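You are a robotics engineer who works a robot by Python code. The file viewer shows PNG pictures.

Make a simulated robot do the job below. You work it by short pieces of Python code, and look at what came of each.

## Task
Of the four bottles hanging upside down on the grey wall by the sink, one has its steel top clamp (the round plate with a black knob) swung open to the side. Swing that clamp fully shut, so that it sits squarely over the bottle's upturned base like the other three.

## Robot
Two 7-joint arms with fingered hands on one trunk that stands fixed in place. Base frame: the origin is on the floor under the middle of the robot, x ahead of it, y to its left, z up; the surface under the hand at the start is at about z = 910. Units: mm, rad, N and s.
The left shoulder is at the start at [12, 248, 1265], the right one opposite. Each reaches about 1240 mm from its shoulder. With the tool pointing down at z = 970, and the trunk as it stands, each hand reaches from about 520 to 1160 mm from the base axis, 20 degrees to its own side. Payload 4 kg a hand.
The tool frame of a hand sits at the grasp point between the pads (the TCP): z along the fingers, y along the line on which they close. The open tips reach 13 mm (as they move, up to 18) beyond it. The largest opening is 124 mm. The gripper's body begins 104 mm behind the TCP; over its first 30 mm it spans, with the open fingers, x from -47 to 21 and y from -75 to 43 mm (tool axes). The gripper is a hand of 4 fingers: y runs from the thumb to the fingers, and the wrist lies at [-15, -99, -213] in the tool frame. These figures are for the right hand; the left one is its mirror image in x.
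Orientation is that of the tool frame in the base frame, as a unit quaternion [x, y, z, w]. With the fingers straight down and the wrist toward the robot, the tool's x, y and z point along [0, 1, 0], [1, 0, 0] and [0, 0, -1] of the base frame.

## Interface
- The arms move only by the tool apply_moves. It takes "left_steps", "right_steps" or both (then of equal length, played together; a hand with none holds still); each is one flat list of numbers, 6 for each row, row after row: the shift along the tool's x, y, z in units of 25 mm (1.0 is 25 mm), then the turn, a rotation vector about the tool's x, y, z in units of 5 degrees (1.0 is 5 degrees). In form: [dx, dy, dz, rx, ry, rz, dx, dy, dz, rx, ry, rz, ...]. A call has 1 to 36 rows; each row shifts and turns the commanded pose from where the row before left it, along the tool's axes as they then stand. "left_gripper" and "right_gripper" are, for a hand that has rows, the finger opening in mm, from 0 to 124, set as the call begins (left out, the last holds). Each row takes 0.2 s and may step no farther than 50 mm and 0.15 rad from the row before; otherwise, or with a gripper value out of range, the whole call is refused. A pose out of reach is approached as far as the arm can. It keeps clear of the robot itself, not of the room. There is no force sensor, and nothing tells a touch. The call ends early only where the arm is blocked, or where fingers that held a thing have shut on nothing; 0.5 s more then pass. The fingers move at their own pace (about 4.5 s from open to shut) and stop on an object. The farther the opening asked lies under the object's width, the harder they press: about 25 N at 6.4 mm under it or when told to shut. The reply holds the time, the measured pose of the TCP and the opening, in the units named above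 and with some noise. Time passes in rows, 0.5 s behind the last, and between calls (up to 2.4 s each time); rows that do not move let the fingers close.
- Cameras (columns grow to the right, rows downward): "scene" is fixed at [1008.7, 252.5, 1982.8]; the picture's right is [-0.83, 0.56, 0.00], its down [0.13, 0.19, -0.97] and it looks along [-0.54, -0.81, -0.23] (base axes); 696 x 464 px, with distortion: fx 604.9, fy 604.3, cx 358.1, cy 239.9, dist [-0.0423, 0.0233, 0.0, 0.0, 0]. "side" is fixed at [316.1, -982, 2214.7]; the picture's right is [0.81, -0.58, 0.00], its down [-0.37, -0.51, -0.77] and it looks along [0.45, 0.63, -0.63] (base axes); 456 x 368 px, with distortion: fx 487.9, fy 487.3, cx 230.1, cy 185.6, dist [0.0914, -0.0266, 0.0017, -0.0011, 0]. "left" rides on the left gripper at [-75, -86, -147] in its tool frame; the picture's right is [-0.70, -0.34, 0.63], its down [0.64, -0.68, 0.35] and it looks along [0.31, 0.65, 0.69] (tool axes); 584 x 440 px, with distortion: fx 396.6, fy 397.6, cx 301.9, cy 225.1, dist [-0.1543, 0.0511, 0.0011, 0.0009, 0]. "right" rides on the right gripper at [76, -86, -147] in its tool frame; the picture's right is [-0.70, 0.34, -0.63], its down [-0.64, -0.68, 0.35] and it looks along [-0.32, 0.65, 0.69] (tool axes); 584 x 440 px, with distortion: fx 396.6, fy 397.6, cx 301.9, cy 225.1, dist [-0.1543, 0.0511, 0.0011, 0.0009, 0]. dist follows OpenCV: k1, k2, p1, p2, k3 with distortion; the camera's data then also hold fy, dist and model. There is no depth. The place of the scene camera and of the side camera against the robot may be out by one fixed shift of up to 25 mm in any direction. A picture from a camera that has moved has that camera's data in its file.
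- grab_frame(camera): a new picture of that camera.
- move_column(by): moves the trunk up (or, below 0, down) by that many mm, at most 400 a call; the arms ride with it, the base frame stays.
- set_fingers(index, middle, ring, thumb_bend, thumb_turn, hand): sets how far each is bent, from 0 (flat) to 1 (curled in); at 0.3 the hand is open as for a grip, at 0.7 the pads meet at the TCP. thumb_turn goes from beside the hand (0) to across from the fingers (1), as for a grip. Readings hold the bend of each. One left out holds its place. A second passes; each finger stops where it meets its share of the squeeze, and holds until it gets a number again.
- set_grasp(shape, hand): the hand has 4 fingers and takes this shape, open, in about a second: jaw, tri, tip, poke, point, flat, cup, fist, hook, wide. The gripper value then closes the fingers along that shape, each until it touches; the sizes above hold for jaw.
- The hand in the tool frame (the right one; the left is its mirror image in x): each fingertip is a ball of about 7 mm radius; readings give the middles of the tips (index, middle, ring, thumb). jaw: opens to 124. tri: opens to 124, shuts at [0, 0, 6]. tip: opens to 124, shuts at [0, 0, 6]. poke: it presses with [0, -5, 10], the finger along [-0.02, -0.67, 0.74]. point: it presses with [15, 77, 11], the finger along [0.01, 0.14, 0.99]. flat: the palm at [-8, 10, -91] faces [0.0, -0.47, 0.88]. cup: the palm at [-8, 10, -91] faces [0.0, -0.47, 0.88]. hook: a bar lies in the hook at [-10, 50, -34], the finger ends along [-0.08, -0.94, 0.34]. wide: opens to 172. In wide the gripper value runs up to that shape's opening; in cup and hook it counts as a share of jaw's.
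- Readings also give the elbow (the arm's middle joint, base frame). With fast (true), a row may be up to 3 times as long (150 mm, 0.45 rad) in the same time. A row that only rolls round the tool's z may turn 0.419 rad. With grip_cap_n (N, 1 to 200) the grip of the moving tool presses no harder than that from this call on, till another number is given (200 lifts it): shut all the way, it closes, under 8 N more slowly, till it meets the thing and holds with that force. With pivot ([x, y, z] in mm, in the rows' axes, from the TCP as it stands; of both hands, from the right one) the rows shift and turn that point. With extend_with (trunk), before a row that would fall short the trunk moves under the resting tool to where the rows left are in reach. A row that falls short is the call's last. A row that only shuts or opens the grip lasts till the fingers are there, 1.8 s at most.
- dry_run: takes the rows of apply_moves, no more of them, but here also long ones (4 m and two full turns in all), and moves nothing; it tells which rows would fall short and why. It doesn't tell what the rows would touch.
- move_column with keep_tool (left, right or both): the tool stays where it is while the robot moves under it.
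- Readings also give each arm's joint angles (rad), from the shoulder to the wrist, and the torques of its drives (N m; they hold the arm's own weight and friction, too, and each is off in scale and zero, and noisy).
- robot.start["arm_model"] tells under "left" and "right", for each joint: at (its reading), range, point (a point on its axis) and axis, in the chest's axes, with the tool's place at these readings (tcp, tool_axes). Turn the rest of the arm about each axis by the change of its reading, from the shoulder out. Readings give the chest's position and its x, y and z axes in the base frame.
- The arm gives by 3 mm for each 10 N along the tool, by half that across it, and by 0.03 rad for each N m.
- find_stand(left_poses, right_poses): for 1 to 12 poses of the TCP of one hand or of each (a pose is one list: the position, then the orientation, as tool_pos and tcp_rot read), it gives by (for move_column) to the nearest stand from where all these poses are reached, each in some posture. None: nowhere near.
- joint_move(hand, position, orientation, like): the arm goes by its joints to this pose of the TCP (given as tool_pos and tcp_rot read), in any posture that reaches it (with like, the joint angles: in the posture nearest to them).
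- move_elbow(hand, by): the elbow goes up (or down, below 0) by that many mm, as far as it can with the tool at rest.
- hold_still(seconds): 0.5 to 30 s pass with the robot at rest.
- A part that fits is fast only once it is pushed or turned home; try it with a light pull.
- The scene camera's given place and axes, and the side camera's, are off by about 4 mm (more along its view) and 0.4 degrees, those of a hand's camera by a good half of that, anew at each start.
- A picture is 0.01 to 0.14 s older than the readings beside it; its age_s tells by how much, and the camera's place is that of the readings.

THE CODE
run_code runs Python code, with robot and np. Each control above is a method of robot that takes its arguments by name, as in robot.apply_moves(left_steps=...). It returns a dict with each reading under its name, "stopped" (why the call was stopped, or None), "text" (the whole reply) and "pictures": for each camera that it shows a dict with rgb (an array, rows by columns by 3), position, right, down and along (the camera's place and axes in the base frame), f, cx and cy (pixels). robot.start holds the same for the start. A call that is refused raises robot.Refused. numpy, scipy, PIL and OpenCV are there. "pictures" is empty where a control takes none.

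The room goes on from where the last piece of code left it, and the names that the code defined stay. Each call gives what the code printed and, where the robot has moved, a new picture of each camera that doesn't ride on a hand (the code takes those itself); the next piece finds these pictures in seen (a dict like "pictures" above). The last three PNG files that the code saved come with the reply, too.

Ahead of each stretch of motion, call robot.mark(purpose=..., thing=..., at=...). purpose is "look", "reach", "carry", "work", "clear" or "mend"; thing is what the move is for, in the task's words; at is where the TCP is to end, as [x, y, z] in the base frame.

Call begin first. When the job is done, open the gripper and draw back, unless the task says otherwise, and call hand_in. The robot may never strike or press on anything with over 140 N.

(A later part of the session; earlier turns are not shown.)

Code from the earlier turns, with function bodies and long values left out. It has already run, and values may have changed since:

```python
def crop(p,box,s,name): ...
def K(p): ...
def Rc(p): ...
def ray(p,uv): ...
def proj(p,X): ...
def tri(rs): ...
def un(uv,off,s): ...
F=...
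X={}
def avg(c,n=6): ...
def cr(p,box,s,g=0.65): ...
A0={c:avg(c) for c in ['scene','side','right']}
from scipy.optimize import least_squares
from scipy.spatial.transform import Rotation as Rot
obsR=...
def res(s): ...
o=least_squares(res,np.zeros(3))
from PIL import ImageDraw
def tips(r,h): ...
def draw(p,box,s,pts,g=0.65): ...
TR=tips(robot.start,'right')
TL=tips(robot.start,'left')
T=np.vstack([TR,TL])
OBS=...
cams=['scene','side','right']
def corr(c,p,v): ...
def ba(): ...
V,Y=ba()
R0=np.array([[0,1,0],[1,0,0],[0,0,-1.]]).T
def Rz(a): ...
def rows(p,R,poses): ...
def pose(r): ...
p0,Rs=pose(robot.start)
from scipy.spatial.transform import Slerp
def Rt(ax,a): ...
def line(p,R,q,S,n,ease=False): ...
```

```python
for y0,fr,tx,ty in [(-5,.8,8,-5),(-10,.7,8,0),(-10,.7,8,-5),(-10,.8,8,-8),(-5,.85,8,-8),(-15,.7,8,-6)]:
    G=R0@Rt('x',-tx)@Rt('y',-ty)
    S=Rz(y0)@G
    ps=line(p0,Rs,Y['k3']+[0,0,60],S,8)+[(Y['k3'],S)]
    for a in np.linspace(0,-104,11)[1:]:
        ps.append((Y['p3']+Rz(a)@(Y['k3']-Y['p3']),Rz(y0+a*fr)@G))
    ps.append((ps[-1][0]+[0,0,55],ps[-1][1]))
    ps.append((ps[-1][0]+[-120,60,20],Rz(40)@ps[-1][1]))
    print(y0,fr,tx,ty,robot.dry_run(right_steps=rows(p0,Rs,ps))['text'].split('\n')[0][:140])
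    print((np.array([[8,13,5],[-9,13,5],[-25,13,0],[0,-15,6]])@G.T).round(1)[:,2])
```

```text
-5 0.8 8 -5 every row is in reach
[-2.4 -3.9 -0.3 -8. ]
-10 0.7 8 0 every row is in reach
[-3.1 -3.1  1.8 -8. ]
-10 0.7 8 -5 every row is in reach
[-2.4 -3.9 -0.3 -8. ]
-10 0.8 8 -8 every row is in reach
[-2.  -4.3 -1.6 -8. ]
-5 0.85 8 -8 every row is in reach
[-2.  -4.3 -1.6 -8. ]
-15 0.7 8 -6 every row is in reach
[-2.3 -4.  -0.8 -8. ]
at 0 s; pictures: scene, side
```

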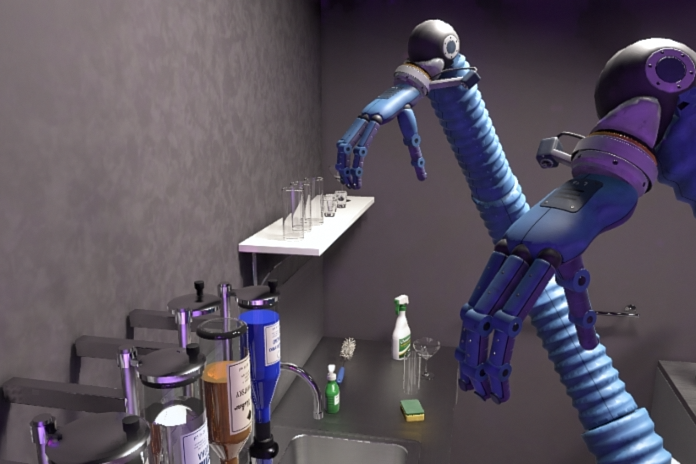

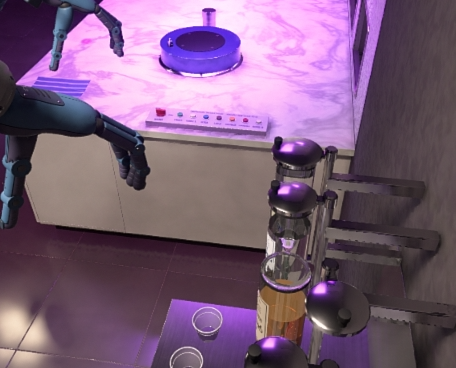

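```python
def bez(p,c,q,R,S,n):
    sl=Slerp([0,1],Rot.from_matrix([R,S]));out=[]
    for u in np.linspace(0,1,n+1)[1:]:
        t=min(1,.5-.5*np.cos(np.pi*u))
        out.append(((1-t)**2*p+2*t*(1-t)*c+t*t*q,sl(t).as_matrix()))
    return out
for y0,fr,tx,ty in [(-10,.72,4,-5),(-10,.7,6,-5),(-10,.7,8,-5)]:
    G=R0@Rt('x',-tx)@Rt('y',-ty); S=Rz(y0)@G
    pre=Y['k3']+[0,0,38]
    app=bez(p0,(p0+pre)/2+[25,-20,5],pre,Rs,S,14)
    ps=app+[(Y['k3'],S)]
    for a in np.linspace(0,-104,11)[1:]:
        ps.append((Y['p3']+Rz(a)@(Y['k3']-Y['p3']),Rz(y0+a*fr)@G))
    ps.append((ps[-1][0]+[0,0,45],ps[-1][1]))
    t=robot.dry_run(right_steps=rows(p0,Rs,ps))['text']; print(y0,fr,tx,ty,t[:120])
    if t.startswith('every row'): break
assert t.startswith('every row')
robot.mark(purpose='reach',thing='black knob of the open top clamp',at=[float(x) for x in pre])
r=robot.apply_moves(right_steps=rows(p0,Rs,app),right_gripper=50)
cmd=app[-1]
print(r['text'],pre)
A1={c:avg(c,4) for c in ['scene','side','right']}
T=tips(r,'right'); pts=[(np.array(list(Y.values())),'red'),(T,'lime')]
draw(corr('right',A1['right'],V),(0,0,584,440),2,pts).save('a.png')
draw(corr('scene',A1['scene'],V),(150,235,290,345),7,pts).save('b.png')
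draw(corr('side',A1['side'],V),(250,230,400,368),7,pts).save('c.png')
```

```text
-10 0.72 4 -5 every row is in reach
right fingertips at the last pose, as now bent (base frame): [[679.0, -665.0, 1708.0], [662.0, -66
time_s: 4.0
left_tool_pos: [631.7, -51.8, 1771.5]
left_tcp_rot: [0.707, 0.707, -0.001, -0.001]
left_finger_gap: 123.8
left_shape: jaw
left_bend: [0.3, 0.3, 0.3, 0.3, 0.98]
left_fingertips: [[-8.3, 69.1, 4.4], [9.3, 69.3, 4.6], [26.6, 70.1, 0.1], [0.2, -69.3, 1.1]]
left_joint angles: [2.396, 0.113, -1.257, 0.916, -1.639, 1.936, -2.325]
left_joint torques: [34.67, 4.41, 9.55, -5.67, -0.5, -0.6, -0.09]
left_elbow: [359.3, 272.8, 1652.1]
right_tool_pos: [672.6, -753.7, 1702.7]
right_tcp_rot: [0.763, 0.644, 0.057, -0.002]
right_finger_gap: 49.9
right_shape: jaw
right_bend: [0.54, 0.54, 0.54, 0.54, 1.0]
right_fingertips: [[7.5, 31.6, 5.0], [-9.4, 32.0, 5.0], [-25.2, 32.2, -0.6], [-0.2, -33.2, 7.0]]
right_joint angles: [-0.468, 2.402, 0.777, 0.536, 2.124, -1.534, -0.138]
right_joint torques: [27.14, 30.41, 5.32, -3.65, 0.5, 0.52, 0.51]
right_elbow: [216.6, -579.1, 1610.1]
right joints allow a turn about the tool's z of: [1.222, -0.175]
trunk travel left (down, up): [-420.0, 58.0]
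chest position: [-23.0, -4.9, 1263.2]
chest axes: [[0.9999, 0.0001, -0.013], [0.0, 1.0, 0.0039], [0.013, -0.0039, 0.9999]] [ 672.62317897 -754.54094413 1698.186682  ]
at 4 s; pictures: scene, side, a.png, b.png, c.png
```

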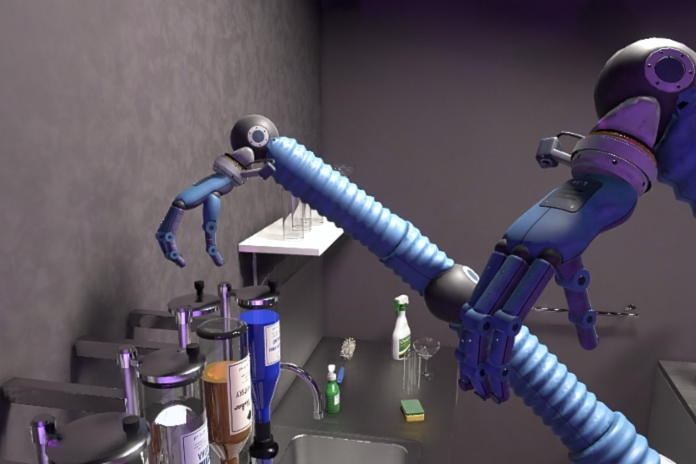

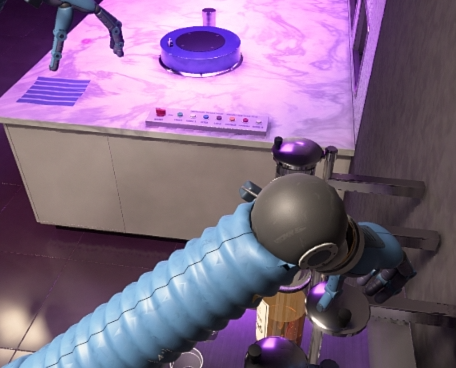

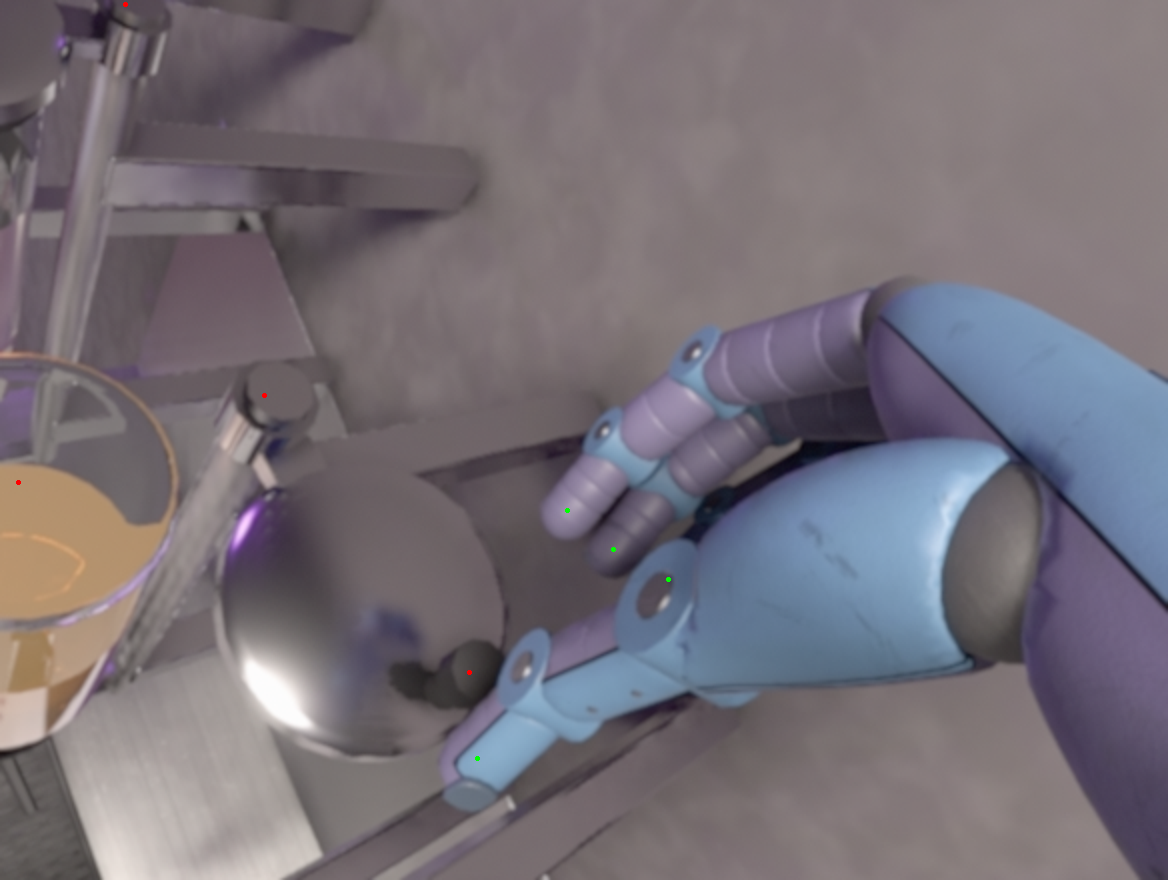

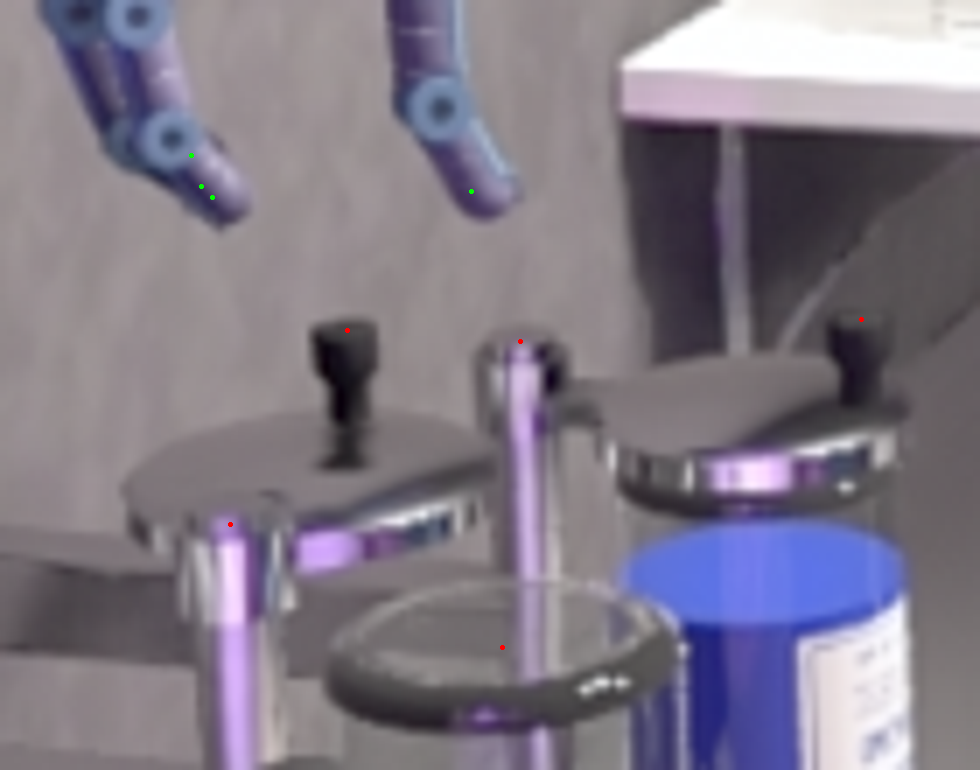

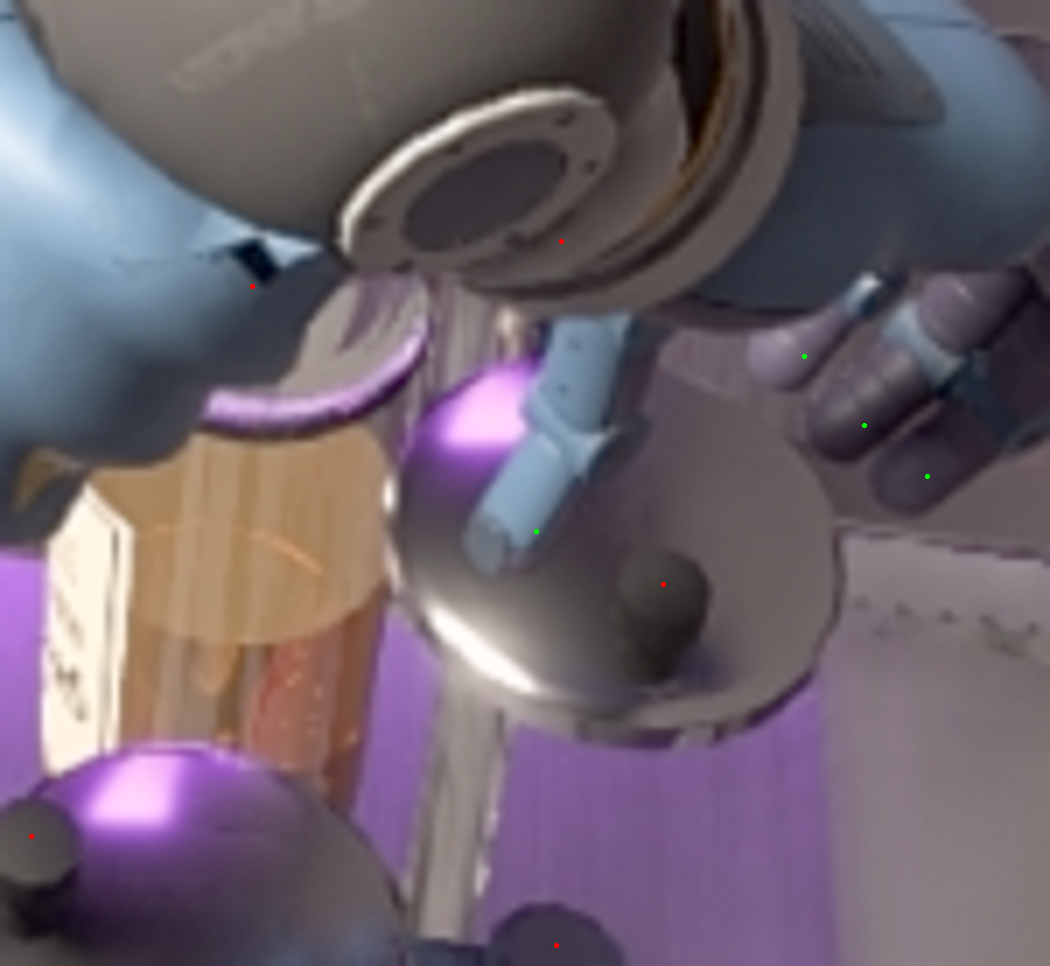

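```python
g=robot.grab_frame(camera='right'); print(g['text'], g.keys())
p1,R1=pose(r); print('cam from reading',p1+R1@[76,-86,-147],'cam now',A1['right']['position'],g['pictures']['right']['position'])
print('cam from cmd',cmd[0]+cmd[1]@[76,-86,-147])
Rct=Rc(A0['right'])@Rs; pct=Rs.T@(A0['right']['position']-p0)
def toolfromcam(p):
    R=Rc(p).T@Rct; R=Rot.from_matrix(R).as_matrix(); return p['position']-R@pct,R
pp,RR=toolfromcam(A1['right']); print(pct,pp,Rot.from_matrix(RR@cmd[1].T).as_rotvec(),Rot.from_matrix(R1@cmd[1].T).as_rotvec())
cr(A1['right'],(90,160,270,400),5).save('a.png')
cr(A1['right'],(0,0,120,80),6).save('b.png')
```

```text
taken dict_keys(['stopped', 'text', 'taken', 'pictures'])
cam from reading [ 588.14835736 -675.60361123 1849.4987538 ] cam now [ 588.8 -675.9 1848.2] [ 588.8 -675.9 1848.2]
cam from cmd [ 588.54327554 -675.84616879 1844.879225  ]
[  75.40747715  -85.50747715 -146.57269098] [ 672.26214842 -753.72272442 1701.71087636] [0.00115124 0.00177903 0.00081163] [ 0.00247219 -0.00103955  0.00279594]
at 4 s; pictures: a.png, b.png
```

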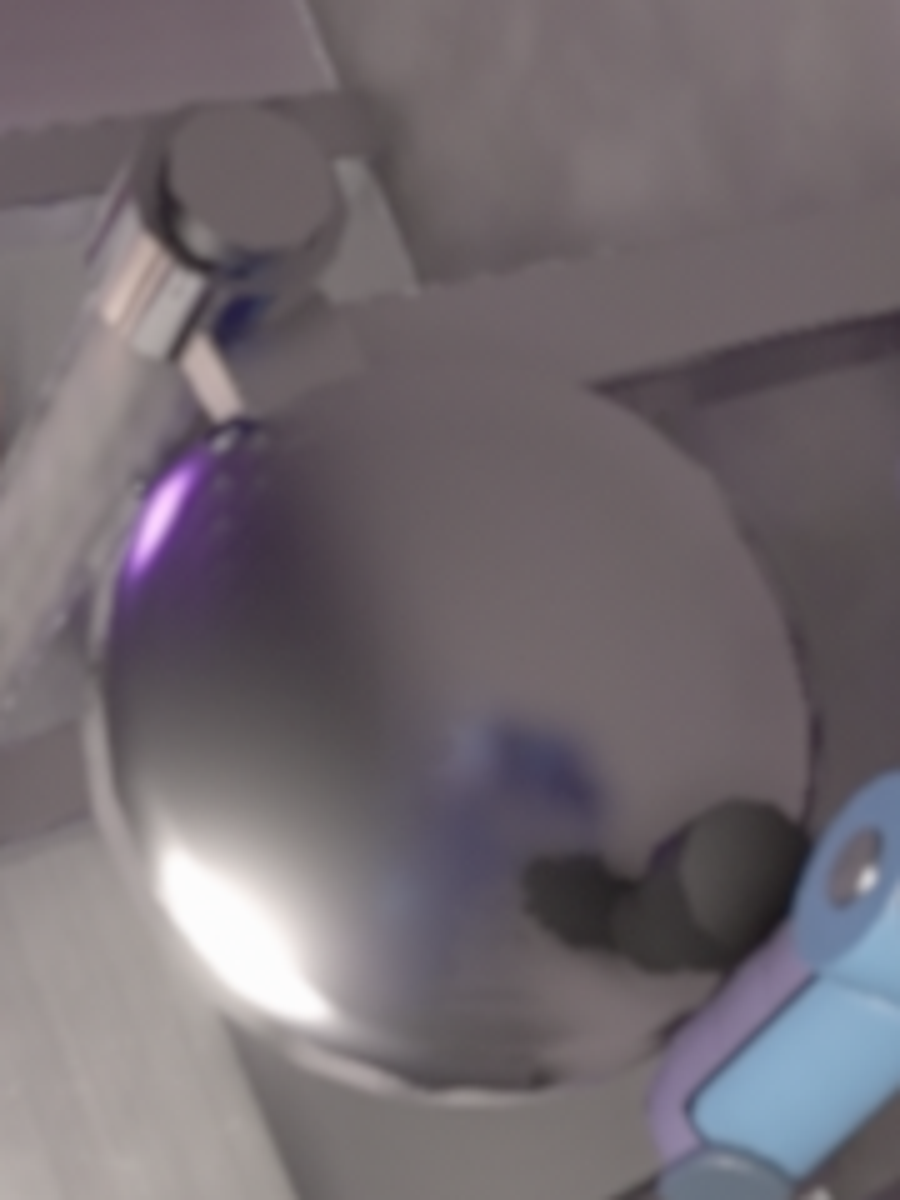

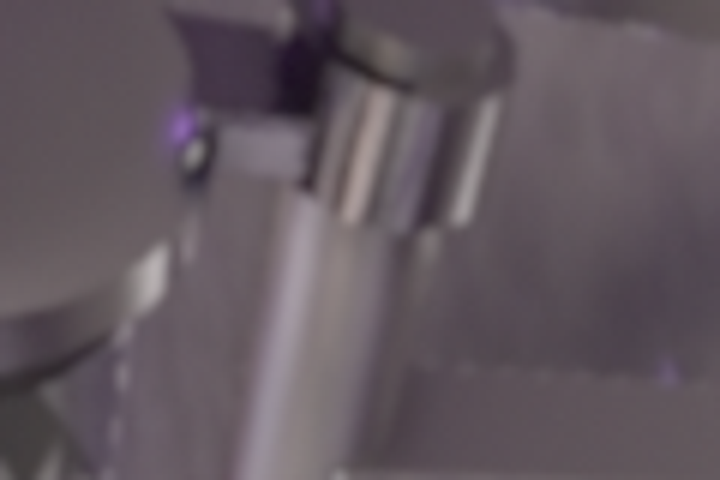

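```python
T1=np.array(r['right_fingertips'])@RR.T+pp
OBS=[o for o in OBS if not (isinstance(o[2],str) and o[2]=='p3' and o[0]=='scene')]
OBS=[(c,p,k,uv,s if isinstance(k,str) else s*2) for c,p,k,uv,s in OBS]
OBS+=[('scene',A1['scene'],'p3',un((232,513),(150,235),7),.7),
('right',A1['right'],'p3',un((252,180),(90,160),5),.7),('right',A1['right'],'k3',un((747,868),(90,160),5),.7),('right',A1['right'],'p2',un((424,15),(0,0),6),1.5),
('scene',A1['scene'],T1[3],un((487,192),(150,235),7),.7),('scene',A1['scene'],T1[0],un((223,197),(150,235),7),.7),
('side',A1['side'],T1[0],un((780,358),(250,230),7),.8),('side',A1['side'],T1[1],un((840,428),(250,230),7),.8),('side',A1['side'],T1[2],un((907,480),(250,230),7),.8),('side',A1['side'],T1[3],un((508,532),(250,230),7),.8),
('right',A1['right'],T1[0],un((567,513),(0,0),2),1.5),('right',A1['right'],T1[1],un((612,551),(0,0),2),1.5)]
V,Y=ba()
def circ(c,rad,n=40): 
    a=np.linspace(0,2*np.pi,n,endpoint=False); return np.array(c)+rad*np.c_[np.cos(a),np.sin(a),0*a]
d=Y['k3']-Y['p3']; d[2]=0; d/=np.linalg.norm(d)
pc=Y['p3']+65*d; pc[2]=Y['k3'][2]-27
pts=[(circ(Y['k3'],9,16),'red'),(circ(Y['k3']-[0,0,12],9,16),'yellow'),(circ(Y['p3'],12,16),'red'),(circ(pc,46),'cyan'),(circ(Y['b3'],42),'orange'),(T1,'lime')]
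draw(corr('right',A1['right'],V),(0,160,330,420),3,pts).save('a.png')
draw(corr('scene',A1['scene'],V),(150,235,290,345),7,pts).save('b.png')
draw(corr('side',A1['side'],V),(250,230,400,368),7,pts).save('c.png')
```

```text
cost 11.126117340769715 max 1.4649517886958847 [ 0.04 -8.21 -4.64  1.13  0.58 -3.31  0.15  0.09  0.2   1.38  0.99 -3.37
  0.16 -0.1   0.04 -0.22  0.73 -2.29 -0.03 -0.21 -0.05]
k1 [ 889.5 -366.4 1643.6] [1.1 1.2 1.1]
k2 [ 778.6 -488.4 1659.5] [0.9 1.  0.9]
k3 [ 675.  -756.9 1659.1] [0.7 0.6 0.9]
k4 [ 547.9 -724.3 1649.2] [0.9 1.  1.2]
p1 [ 966.2 -444.7 1631.9] [1.2 1.3 1.2]
p2 [ 848.4 -559.5 1646.1] [1.  1.  0.9]
p3 [ 732.3 -676.2 1646. ] [0.8 0.7 1. ]
p4 [ 616.9 -790.6 1637.5] [0.9 0.9 1.2]
b3 [ 685.6 -630.1 1617.9] [1.  1.1 1. ]
1 109.6 134.5 11.7
2 99.6 134.4 13.4
3 99.0 -125.4 13.0
4 95.7 136.1 11.7
at 4 s; pictures: a.png, b.png, c.png
```

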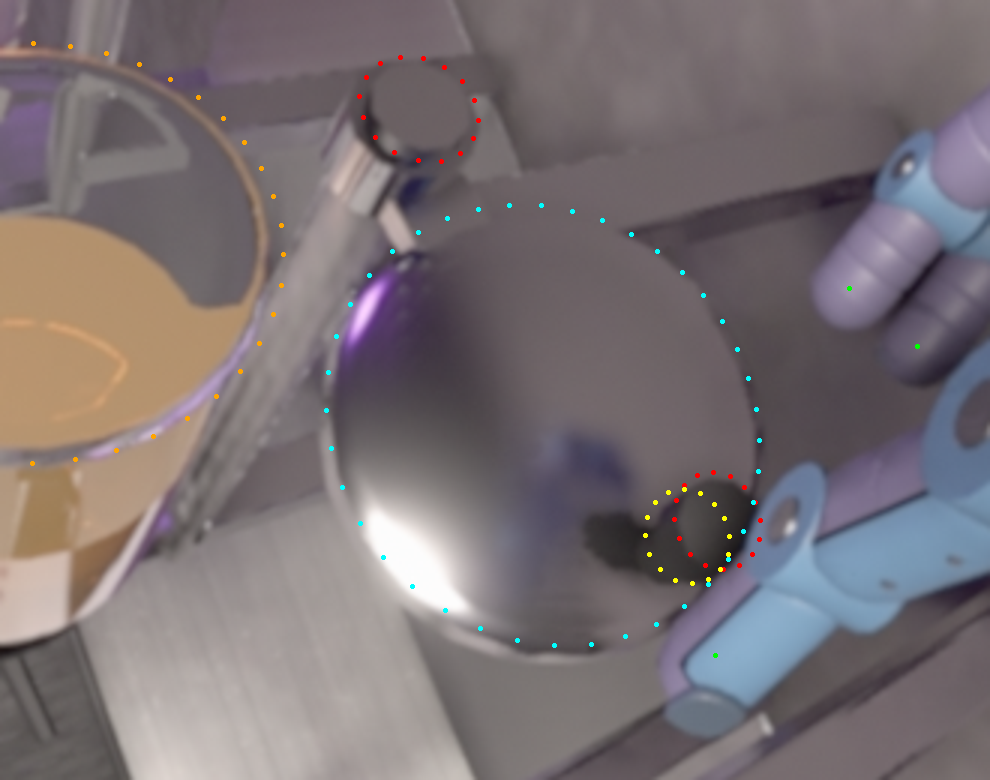

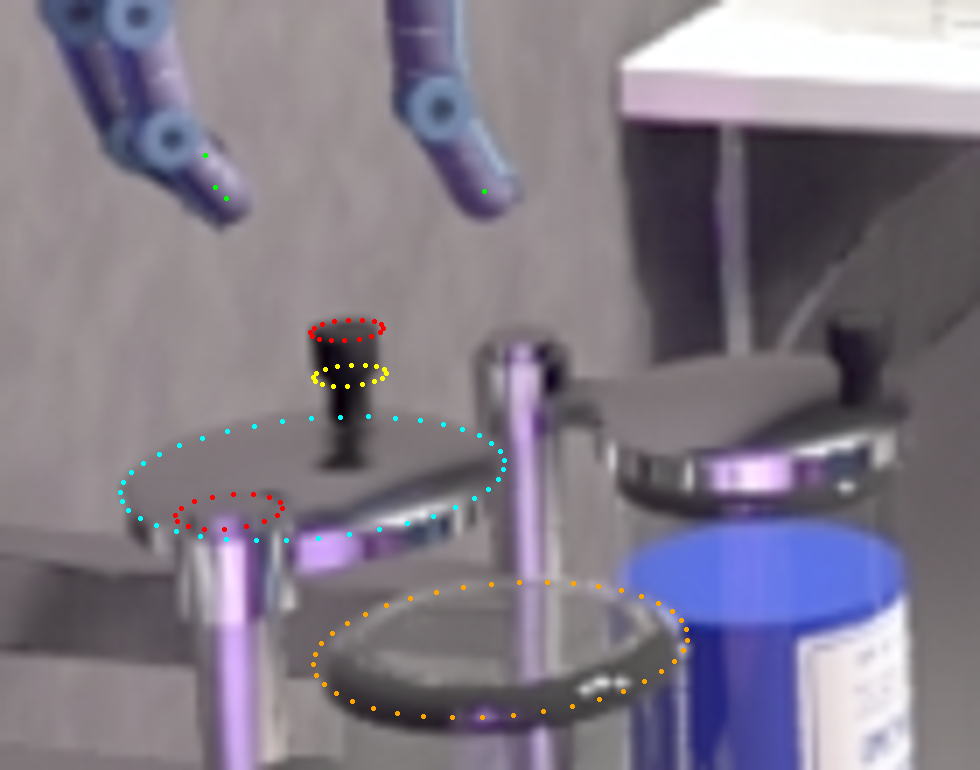

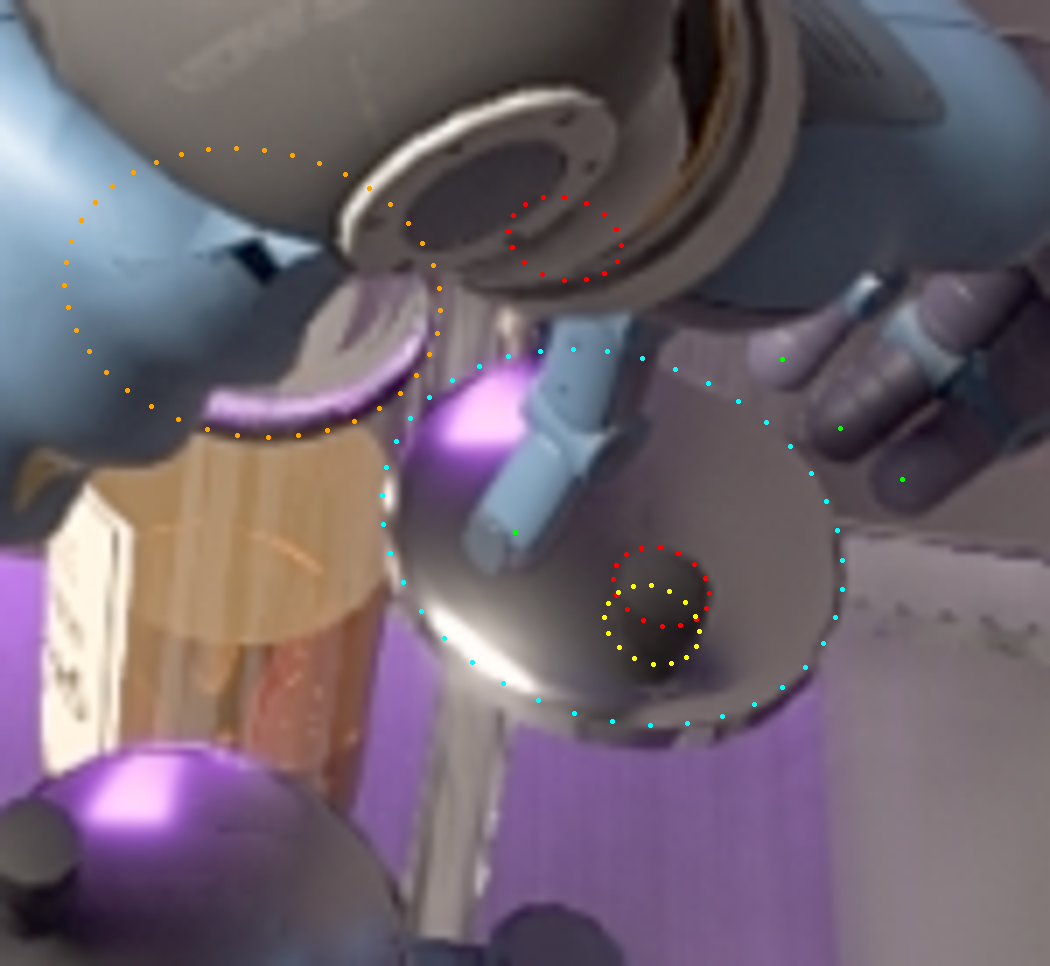

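```python
S=cmd[1]
kc=Y['k3']-[0,0,6.5]
tg=kc-S@np.array([-.8,.6,6])
robot.mark(purpose='reach',thing='black knob of the open top clamp',at=[float(x) for x in tg])
r=robot.apply_moves(right_steps=rows(pp,S,line(pp,S,tg,S,5,True)),right_gripper=32)
def show(r):
    for k in ['stopped','time_s','right_tool_pos','right_tcp_rot','right_finger_gap','right_bend','right_fingertips','right_joint angles','right_joint torques']: print(k,r[k])
show(r);print(tg)
err=pose(r)[0]-tg
if np.linalg.norm(err)<3.5:
    r=robot.apply_moves(right_steps=[0.]*6,right_gripper=0,grip_cap_n=12); show(r)
A2={c:avg(c,3) for c in ['scene','side','right']}
pts=[(circ(Y['k3'],8,16),'red'),(tips(r,'right'),'lime')]
draw(corr('right',A2['right'],V),(60,100,440,420),3,pts).save('a.png')
draw(corr('scene',A2['scene'],V),(150,235,290,345),7,pts).save('b.png')
draw(corr('side',A2['side'],V),(250,230,400,368),7,pts).save('c.png')
```

```text
stopped None
time_s 5.4
right_tool_pos [673.6, -755.0, 1657.6]
right_tcp_rot [0.764, 0.643, 0.057, -0.002]
right_finger_gap 33.3
right_bend [0.6, 0.6, 0.59, 0.59, 1.0]
right_fingertips [[8.3, 23.1, 3.6], [-8.9, 22.7, 4.1], [-25.0, 24.9, 0.1], [0.5, -24.2, 6.7]]
right_joint angles [-0.407, 2.302, 0.749, 0.752, 2.077, -1.456, -0.051]
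right_joint torques [26.17, 33.31, 8.47, -4.17, 0.48, 0.54, 0.56]
[ 674.07699896 -756.4439267  1658.54647478]
stopped None
time_s 7.3
right_tool_pos [673.5, -754.6, 1657.8]
right_tcp_rot [0.764, 0.643, 0.057, -0.002]
right_finger_gap 12.0
right_bend [0.68, 0.67, 0.7, 0.65, 1.0]
right_fingertips [[7.7, 9.9, 3.7], [-8.7, 11.7, 5.6], [-24.7, 6.7, 0.6], [-0.2, -14.1, 6.8]]
right_joint angles [-0.407, 2.3, 0.749, 0.752, 2.077, -1.454, -0.051]
right_joint torques [26.16, 31.86, 7.62, -4.45, 0.12, 0.84, 0.55]
at 7 s; pictures: scene, side, a.png, b.png, c.png
```

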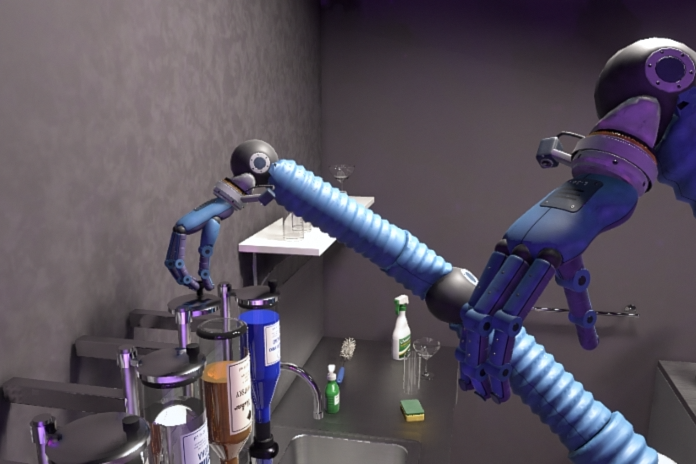

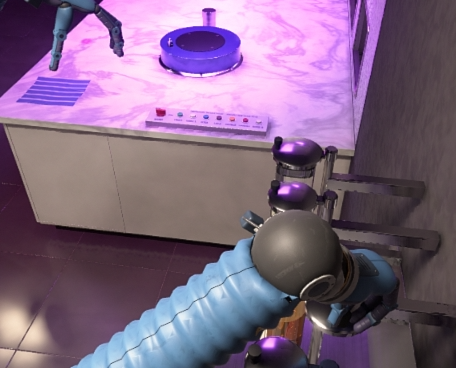

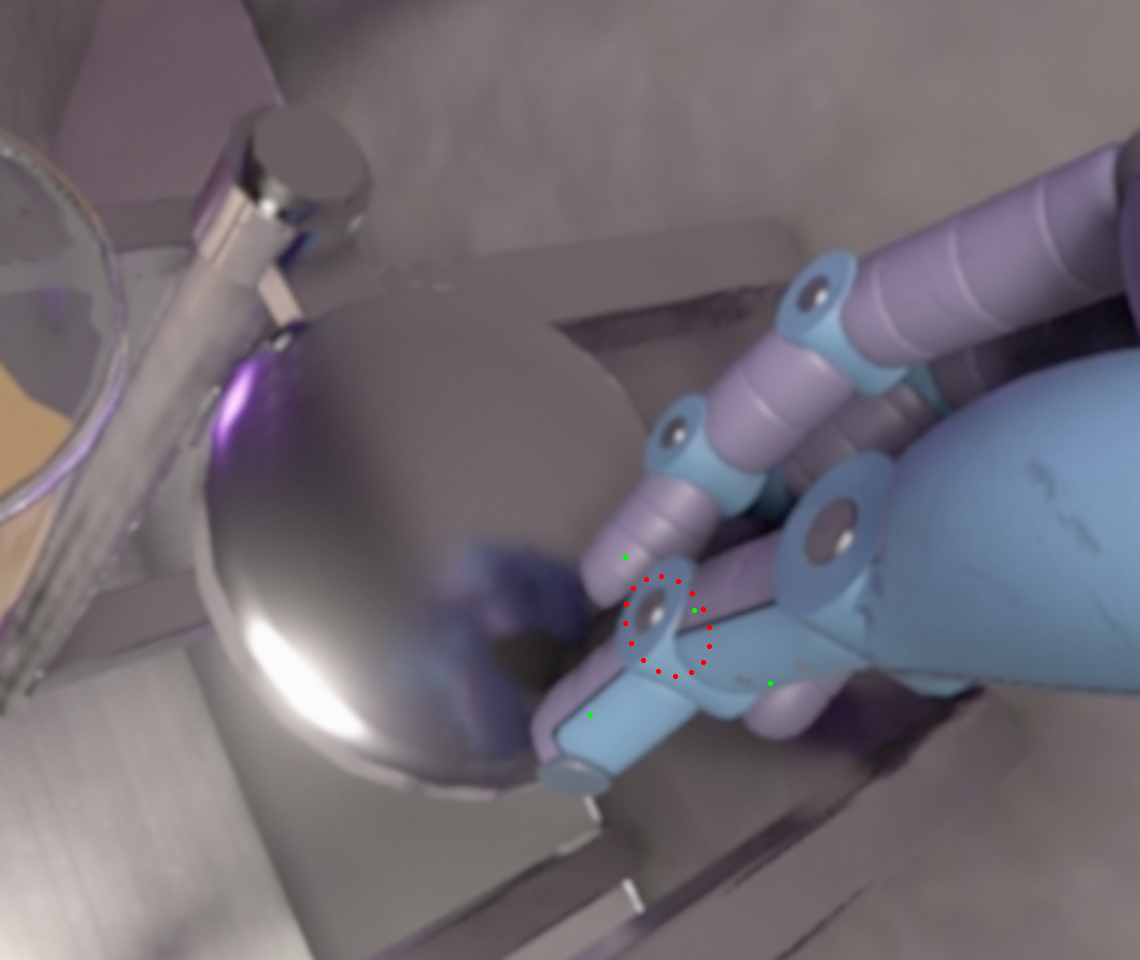

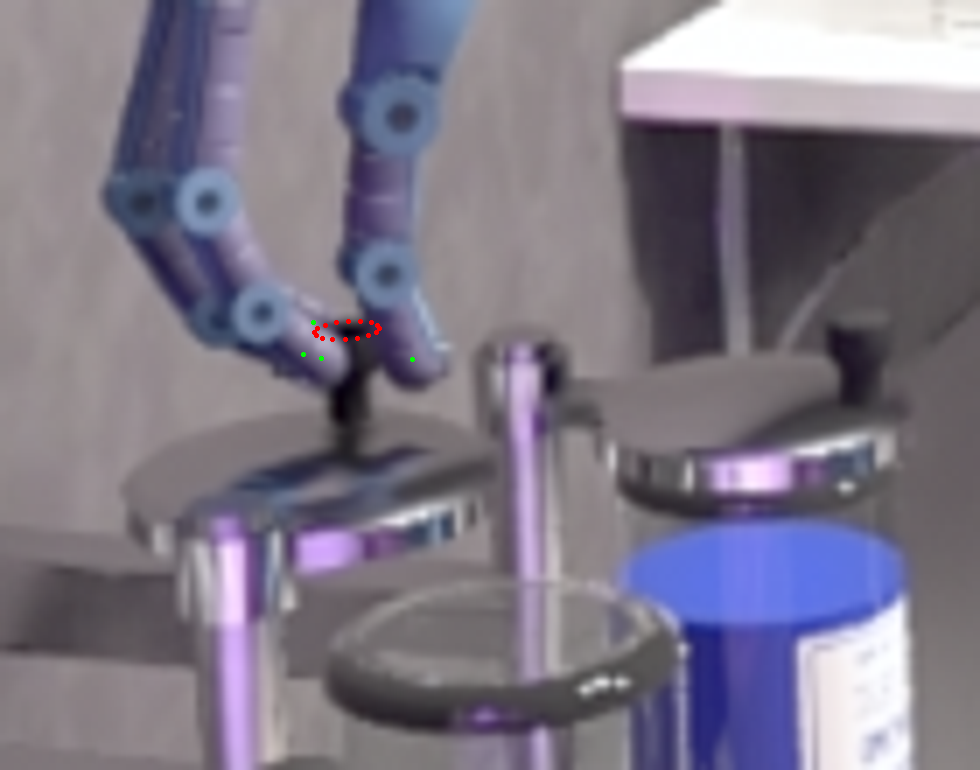

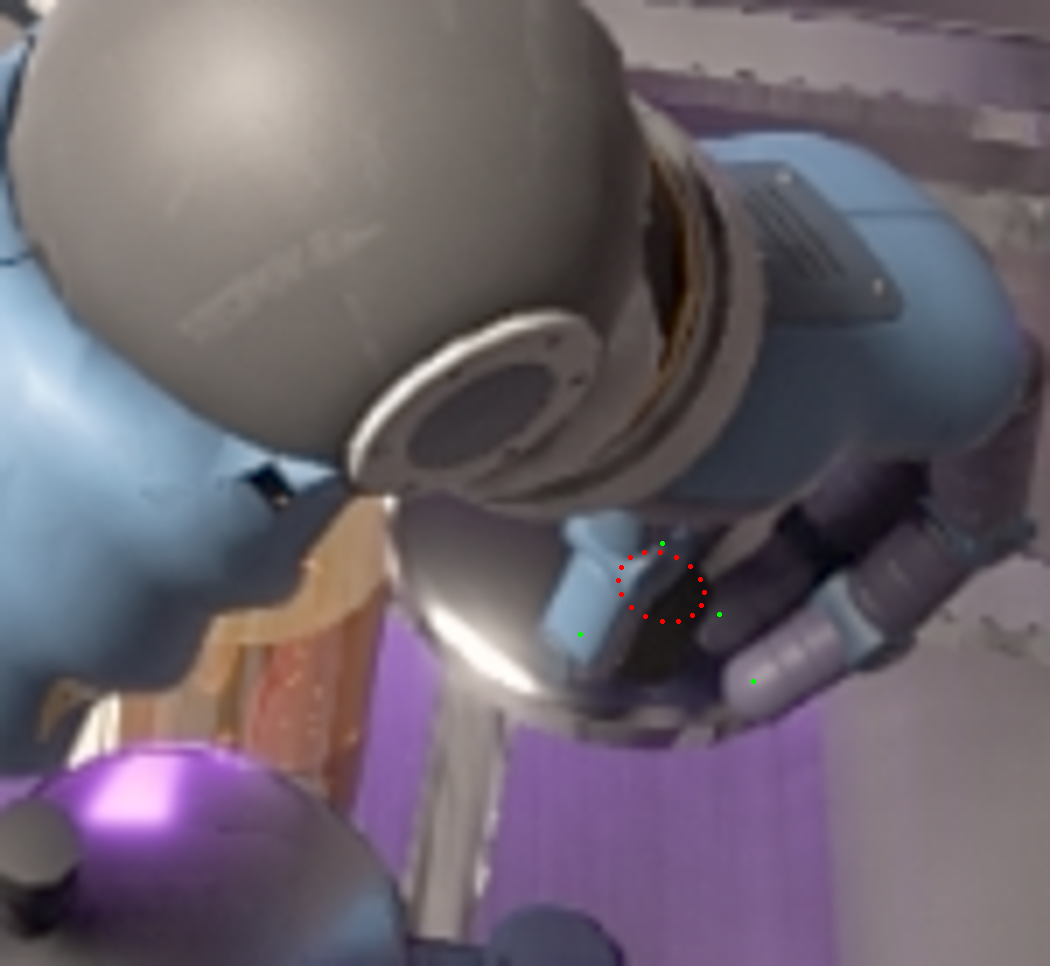

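```python
p2,R2=toolfromcam(A2['right']); p2=(p2+pose(r)[0]+tg)/3; R2=S
H=Y['p3'].copy(); off=R2.T@(kc-p2)
def arc(a,fr):
    Q=Rz(a*fr)@R2; return H+Rz(a)@(kc-H)-Q@off,Q
n=20
w=np.minimum(1,np.minimum(np.arange(1,n+1)/3.5,np.arange(n,0,-1)/5)); angs=-100.5*np.cumsum(w)/w.sum()
for fr in [.75,.72,.68,.6]:
    sw=[arc(a,fr) for a in angs]
    t=robot.dry_run(right_steps=rows(p2,R2,sw+[arc(-104,fr),(sw[-1][0]+[0,0,40],sw[-1][1])]))['text']; print(fr,t[:150])
    if t.startswith('every row'): break
assert t.startswith('every row')
robot.mark(purpose='work',thing='open top clamp of the whisky bottle',at=[float(x) for x in sw[-1][0]])
r=robot.apply_moves(right_steps=rows(p2,R2,sw)); show(r); print(sw[-1][0],Rot.from_matrix(sw[-1][1]).as_quat())
cmd=sw[-1]
A3={c:avg(c,4) for c in ['scene','side','right']}
def model(a):
    d=np.array([np.cos(np.radians(a)),np.sin(np.radians(a)),0])
    k=H+99*d;k[2]=Y['k3'][2]; c=H+65*d;c[2]=k[2]-27
    return [(circ(k,8,16),'red'),(circ(c,45.5),'cyan'),(circ(H,11,16),'red')]
pts=model(134.7)+[(tips(r,'right'),'lime')]
draw(corr('right',A3['right'],V),(0,40,440,420),3,pts).save('a.png')
draw(corr('scene',A3['scene'],V),(160,255,300,365),7,pts).save('b.png')
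draw(corr('side',A3['side'],V),(220,200,370,338),7,pts).save('c.png')
```

```text
0.75 every row is in reach
right fingertips at the last pose, as now bent (base frame): [[674.0, -613.0, 1695.0], [657.0, -617.0, 1693.0], [641.0, -613.0, 
stopped None
time_s 11.8
right_tool_pos [662.3, -603.0, 1658.0]
right_tcp_rot [0.998, 0.04, 0.043, 0.033]
right_finger_gap 9.4
right_bend [0.7, 0.65, 0.7, 0.72, 1.0]
right_fingertips [[6.6, 8.3, 4.7], [-9.8, 14.6, 5.6], [-25.0, 6.0, 0.0], [0.8, -9.6, 7.4]]
right_joint angles [-0.293, 2.553, 0.503, 1.122, 1.696, -1.794, 1.429]
right_joint torques [25.34, 22.78, 8.4, -9.11, 0.05, 0.78, 0.66]
[ 664.497498   -603.24733662 1657.71510493] [0.99756509 0.04180788 0.04496416 0.03307892]
at 12 s; pictures: scene, side, a.png, b.png, c.png
```

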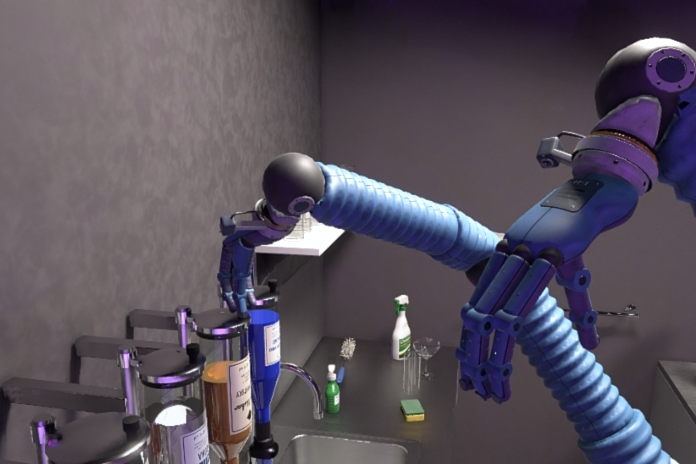

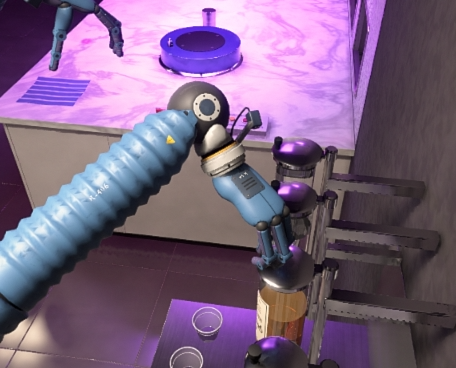

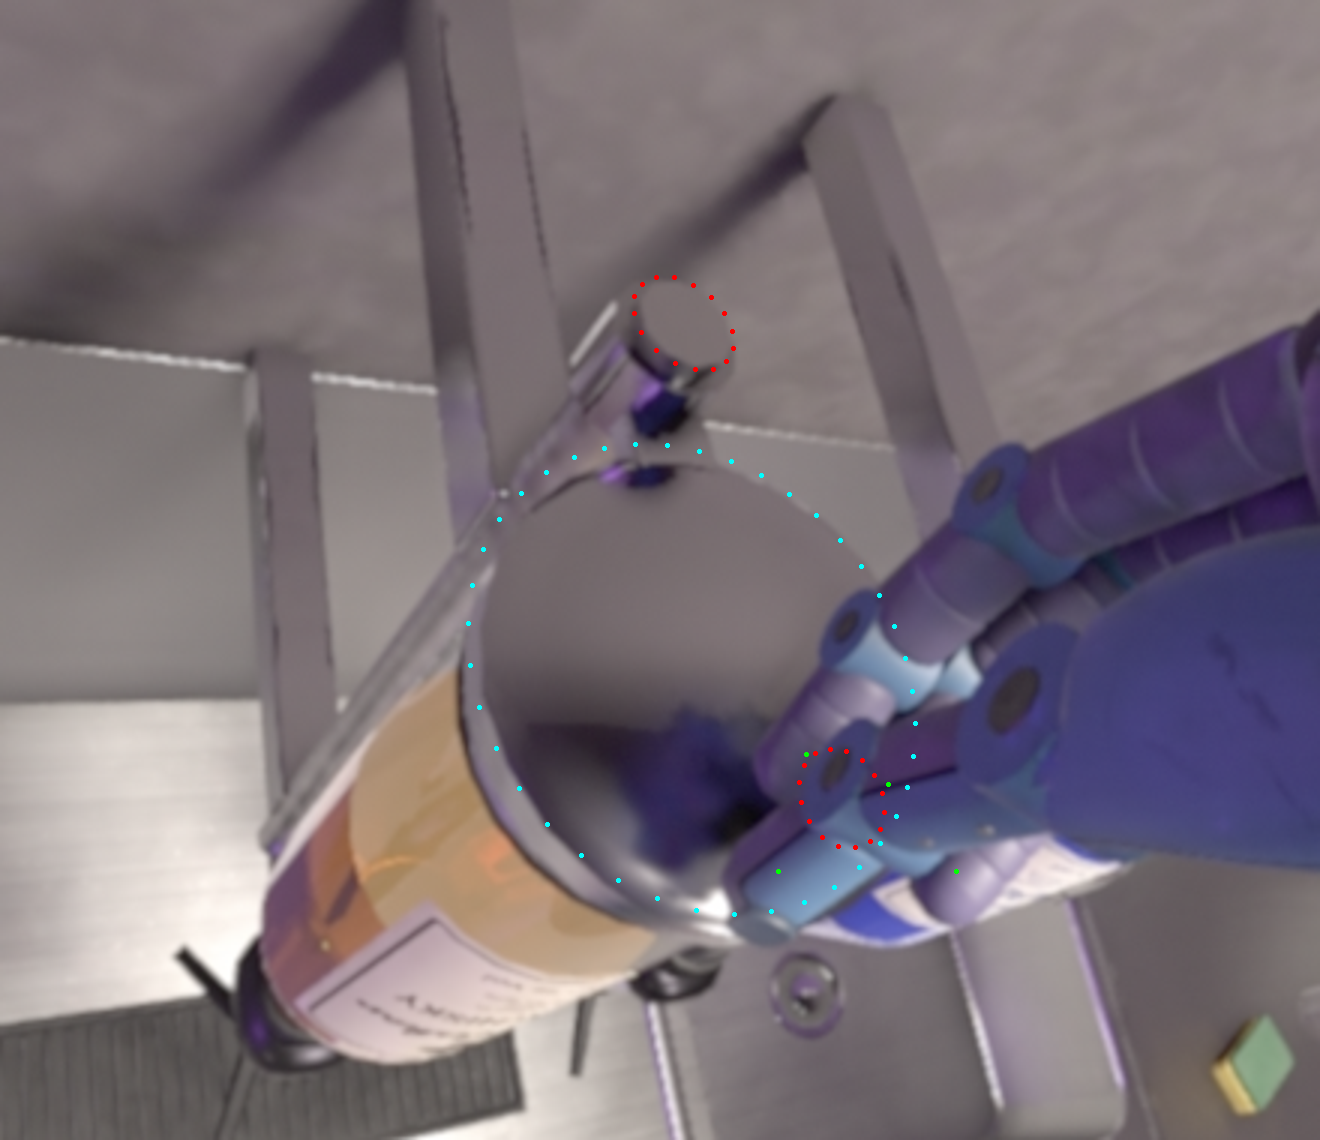

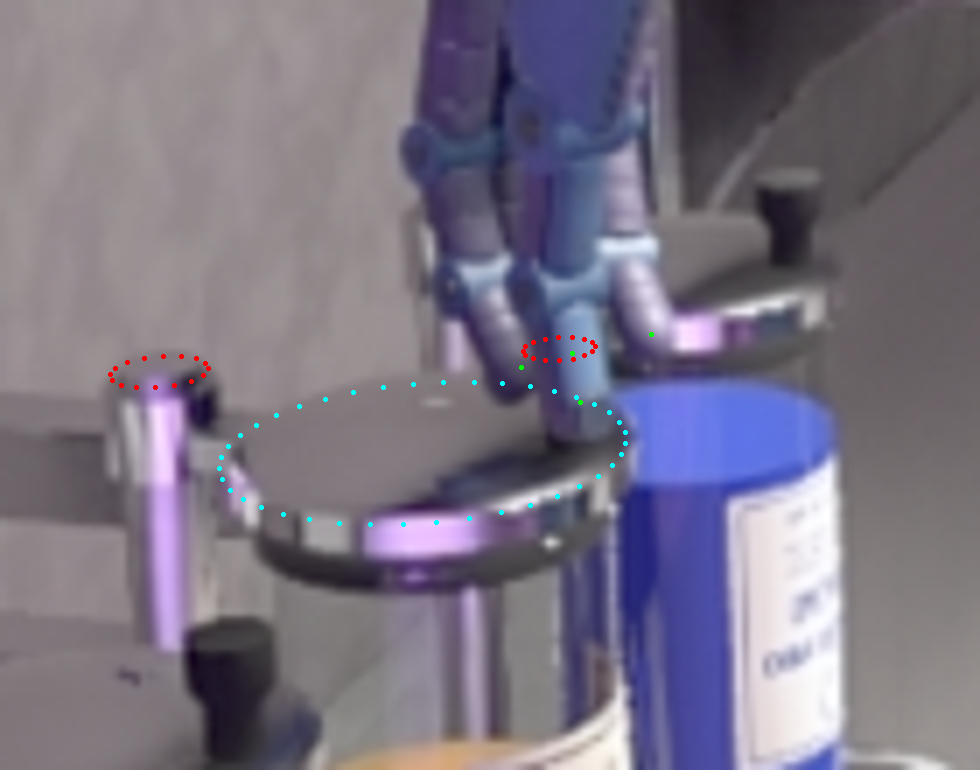

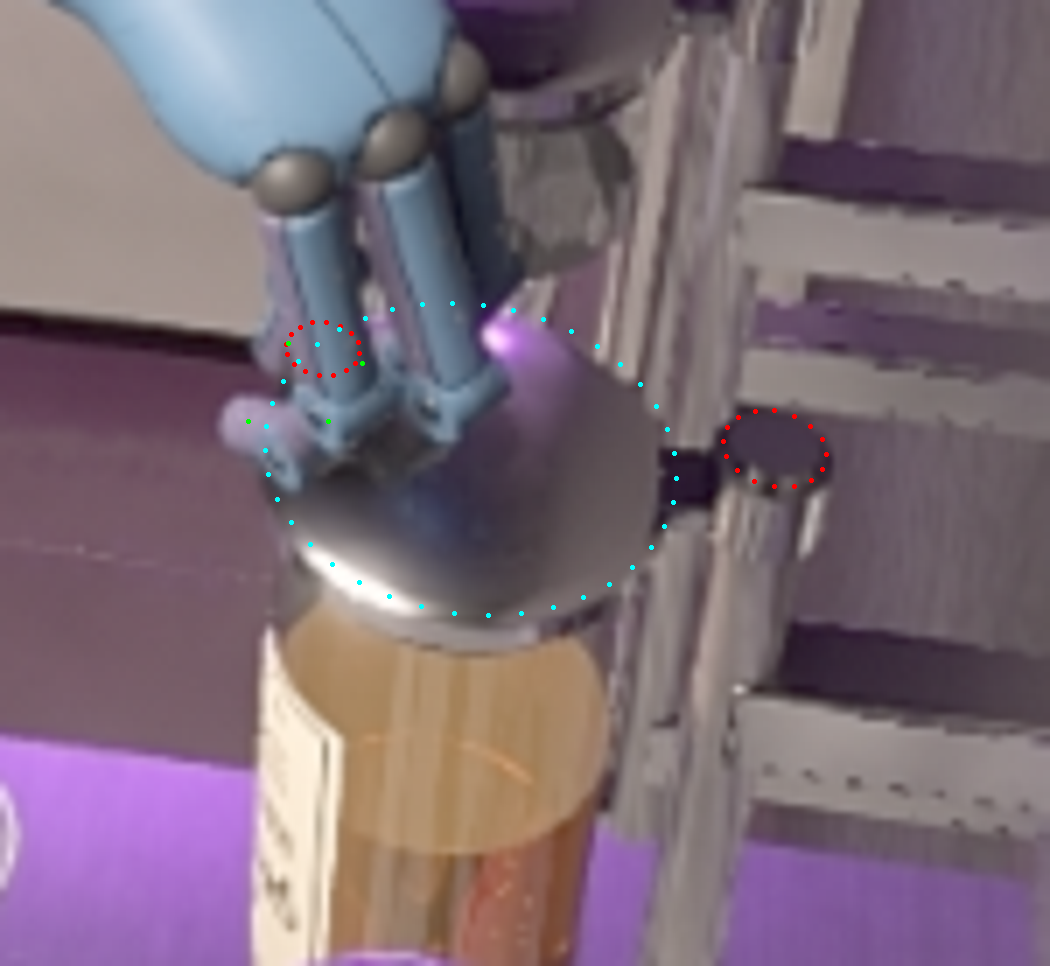

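```python
def onz(p,uv,z):
    o,d=ray(p,uv); return o+d*(z-o[2])/d[2]
def fitc(p,uvs,z):
    Q=np.array([onz(p,u,z) for u in uvs])[:,:2]
    o=least_squares(lambda v:np.linalg.norm(Q-v[:2],axis=1)-v[2],[*Q.mean(0),45])
    d=o.x[:2]-H[:2]; print(o.x.round(1),'dist',np.hypot(*d).round(1),'ang',np.degrees(np.arctan2(d[1],d[0])).round(1),'rms',o.fun.std().round(2))
for z in [1632,1634]:
    fitc(corr('right',A1['right'],V),[un(u,(90,160),5) for u in [(590,388),(705,468),(790,630),(810,740),(540,1078),(420,1085),(300,1040),(160,880),(105,680),(130,545),(200,447)]],z)
    fitc(corr('right',A3['right'],V),[un(u,(0,40),3) for u in [(570,482),(610,466),(700,465),(760,488),(820,533),(862,585),(482,620),(490,700),(520,770),(570,838),(640,895)]],z)
fitc(corr('right',A1['right'],V),[un(u,(0,160),3) for u in [(5,50),(100,62),(190,110),(245,180),(262,260),(240,345),(170,420),(80,455),(5,460)]],1618)
cr(A3['right'],(140,120,330,370),5,.8).save('a.png')
cr(A3['side'],(245,230,350,305),10).save('b.png')
```

```text
[ 693.8 -730.    45.7] dist 66.2 ang -125.7 rms 0.85
[ 685.1 -628.9   43.7] dist 66.9 ang 135.0 rms 0.38
[ 692.8 -729.5   45.2] dist 66.3 ang -126.6 rms 0.84
[ 685.4 -627.4   43.2] dist 67.7 ang 133.8 rms 0.37
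[ 683.5 -628.    40.9] dist 68.6 ang 135.4 rms 0.25
at 12 s; pictures: a.png, b.png
```

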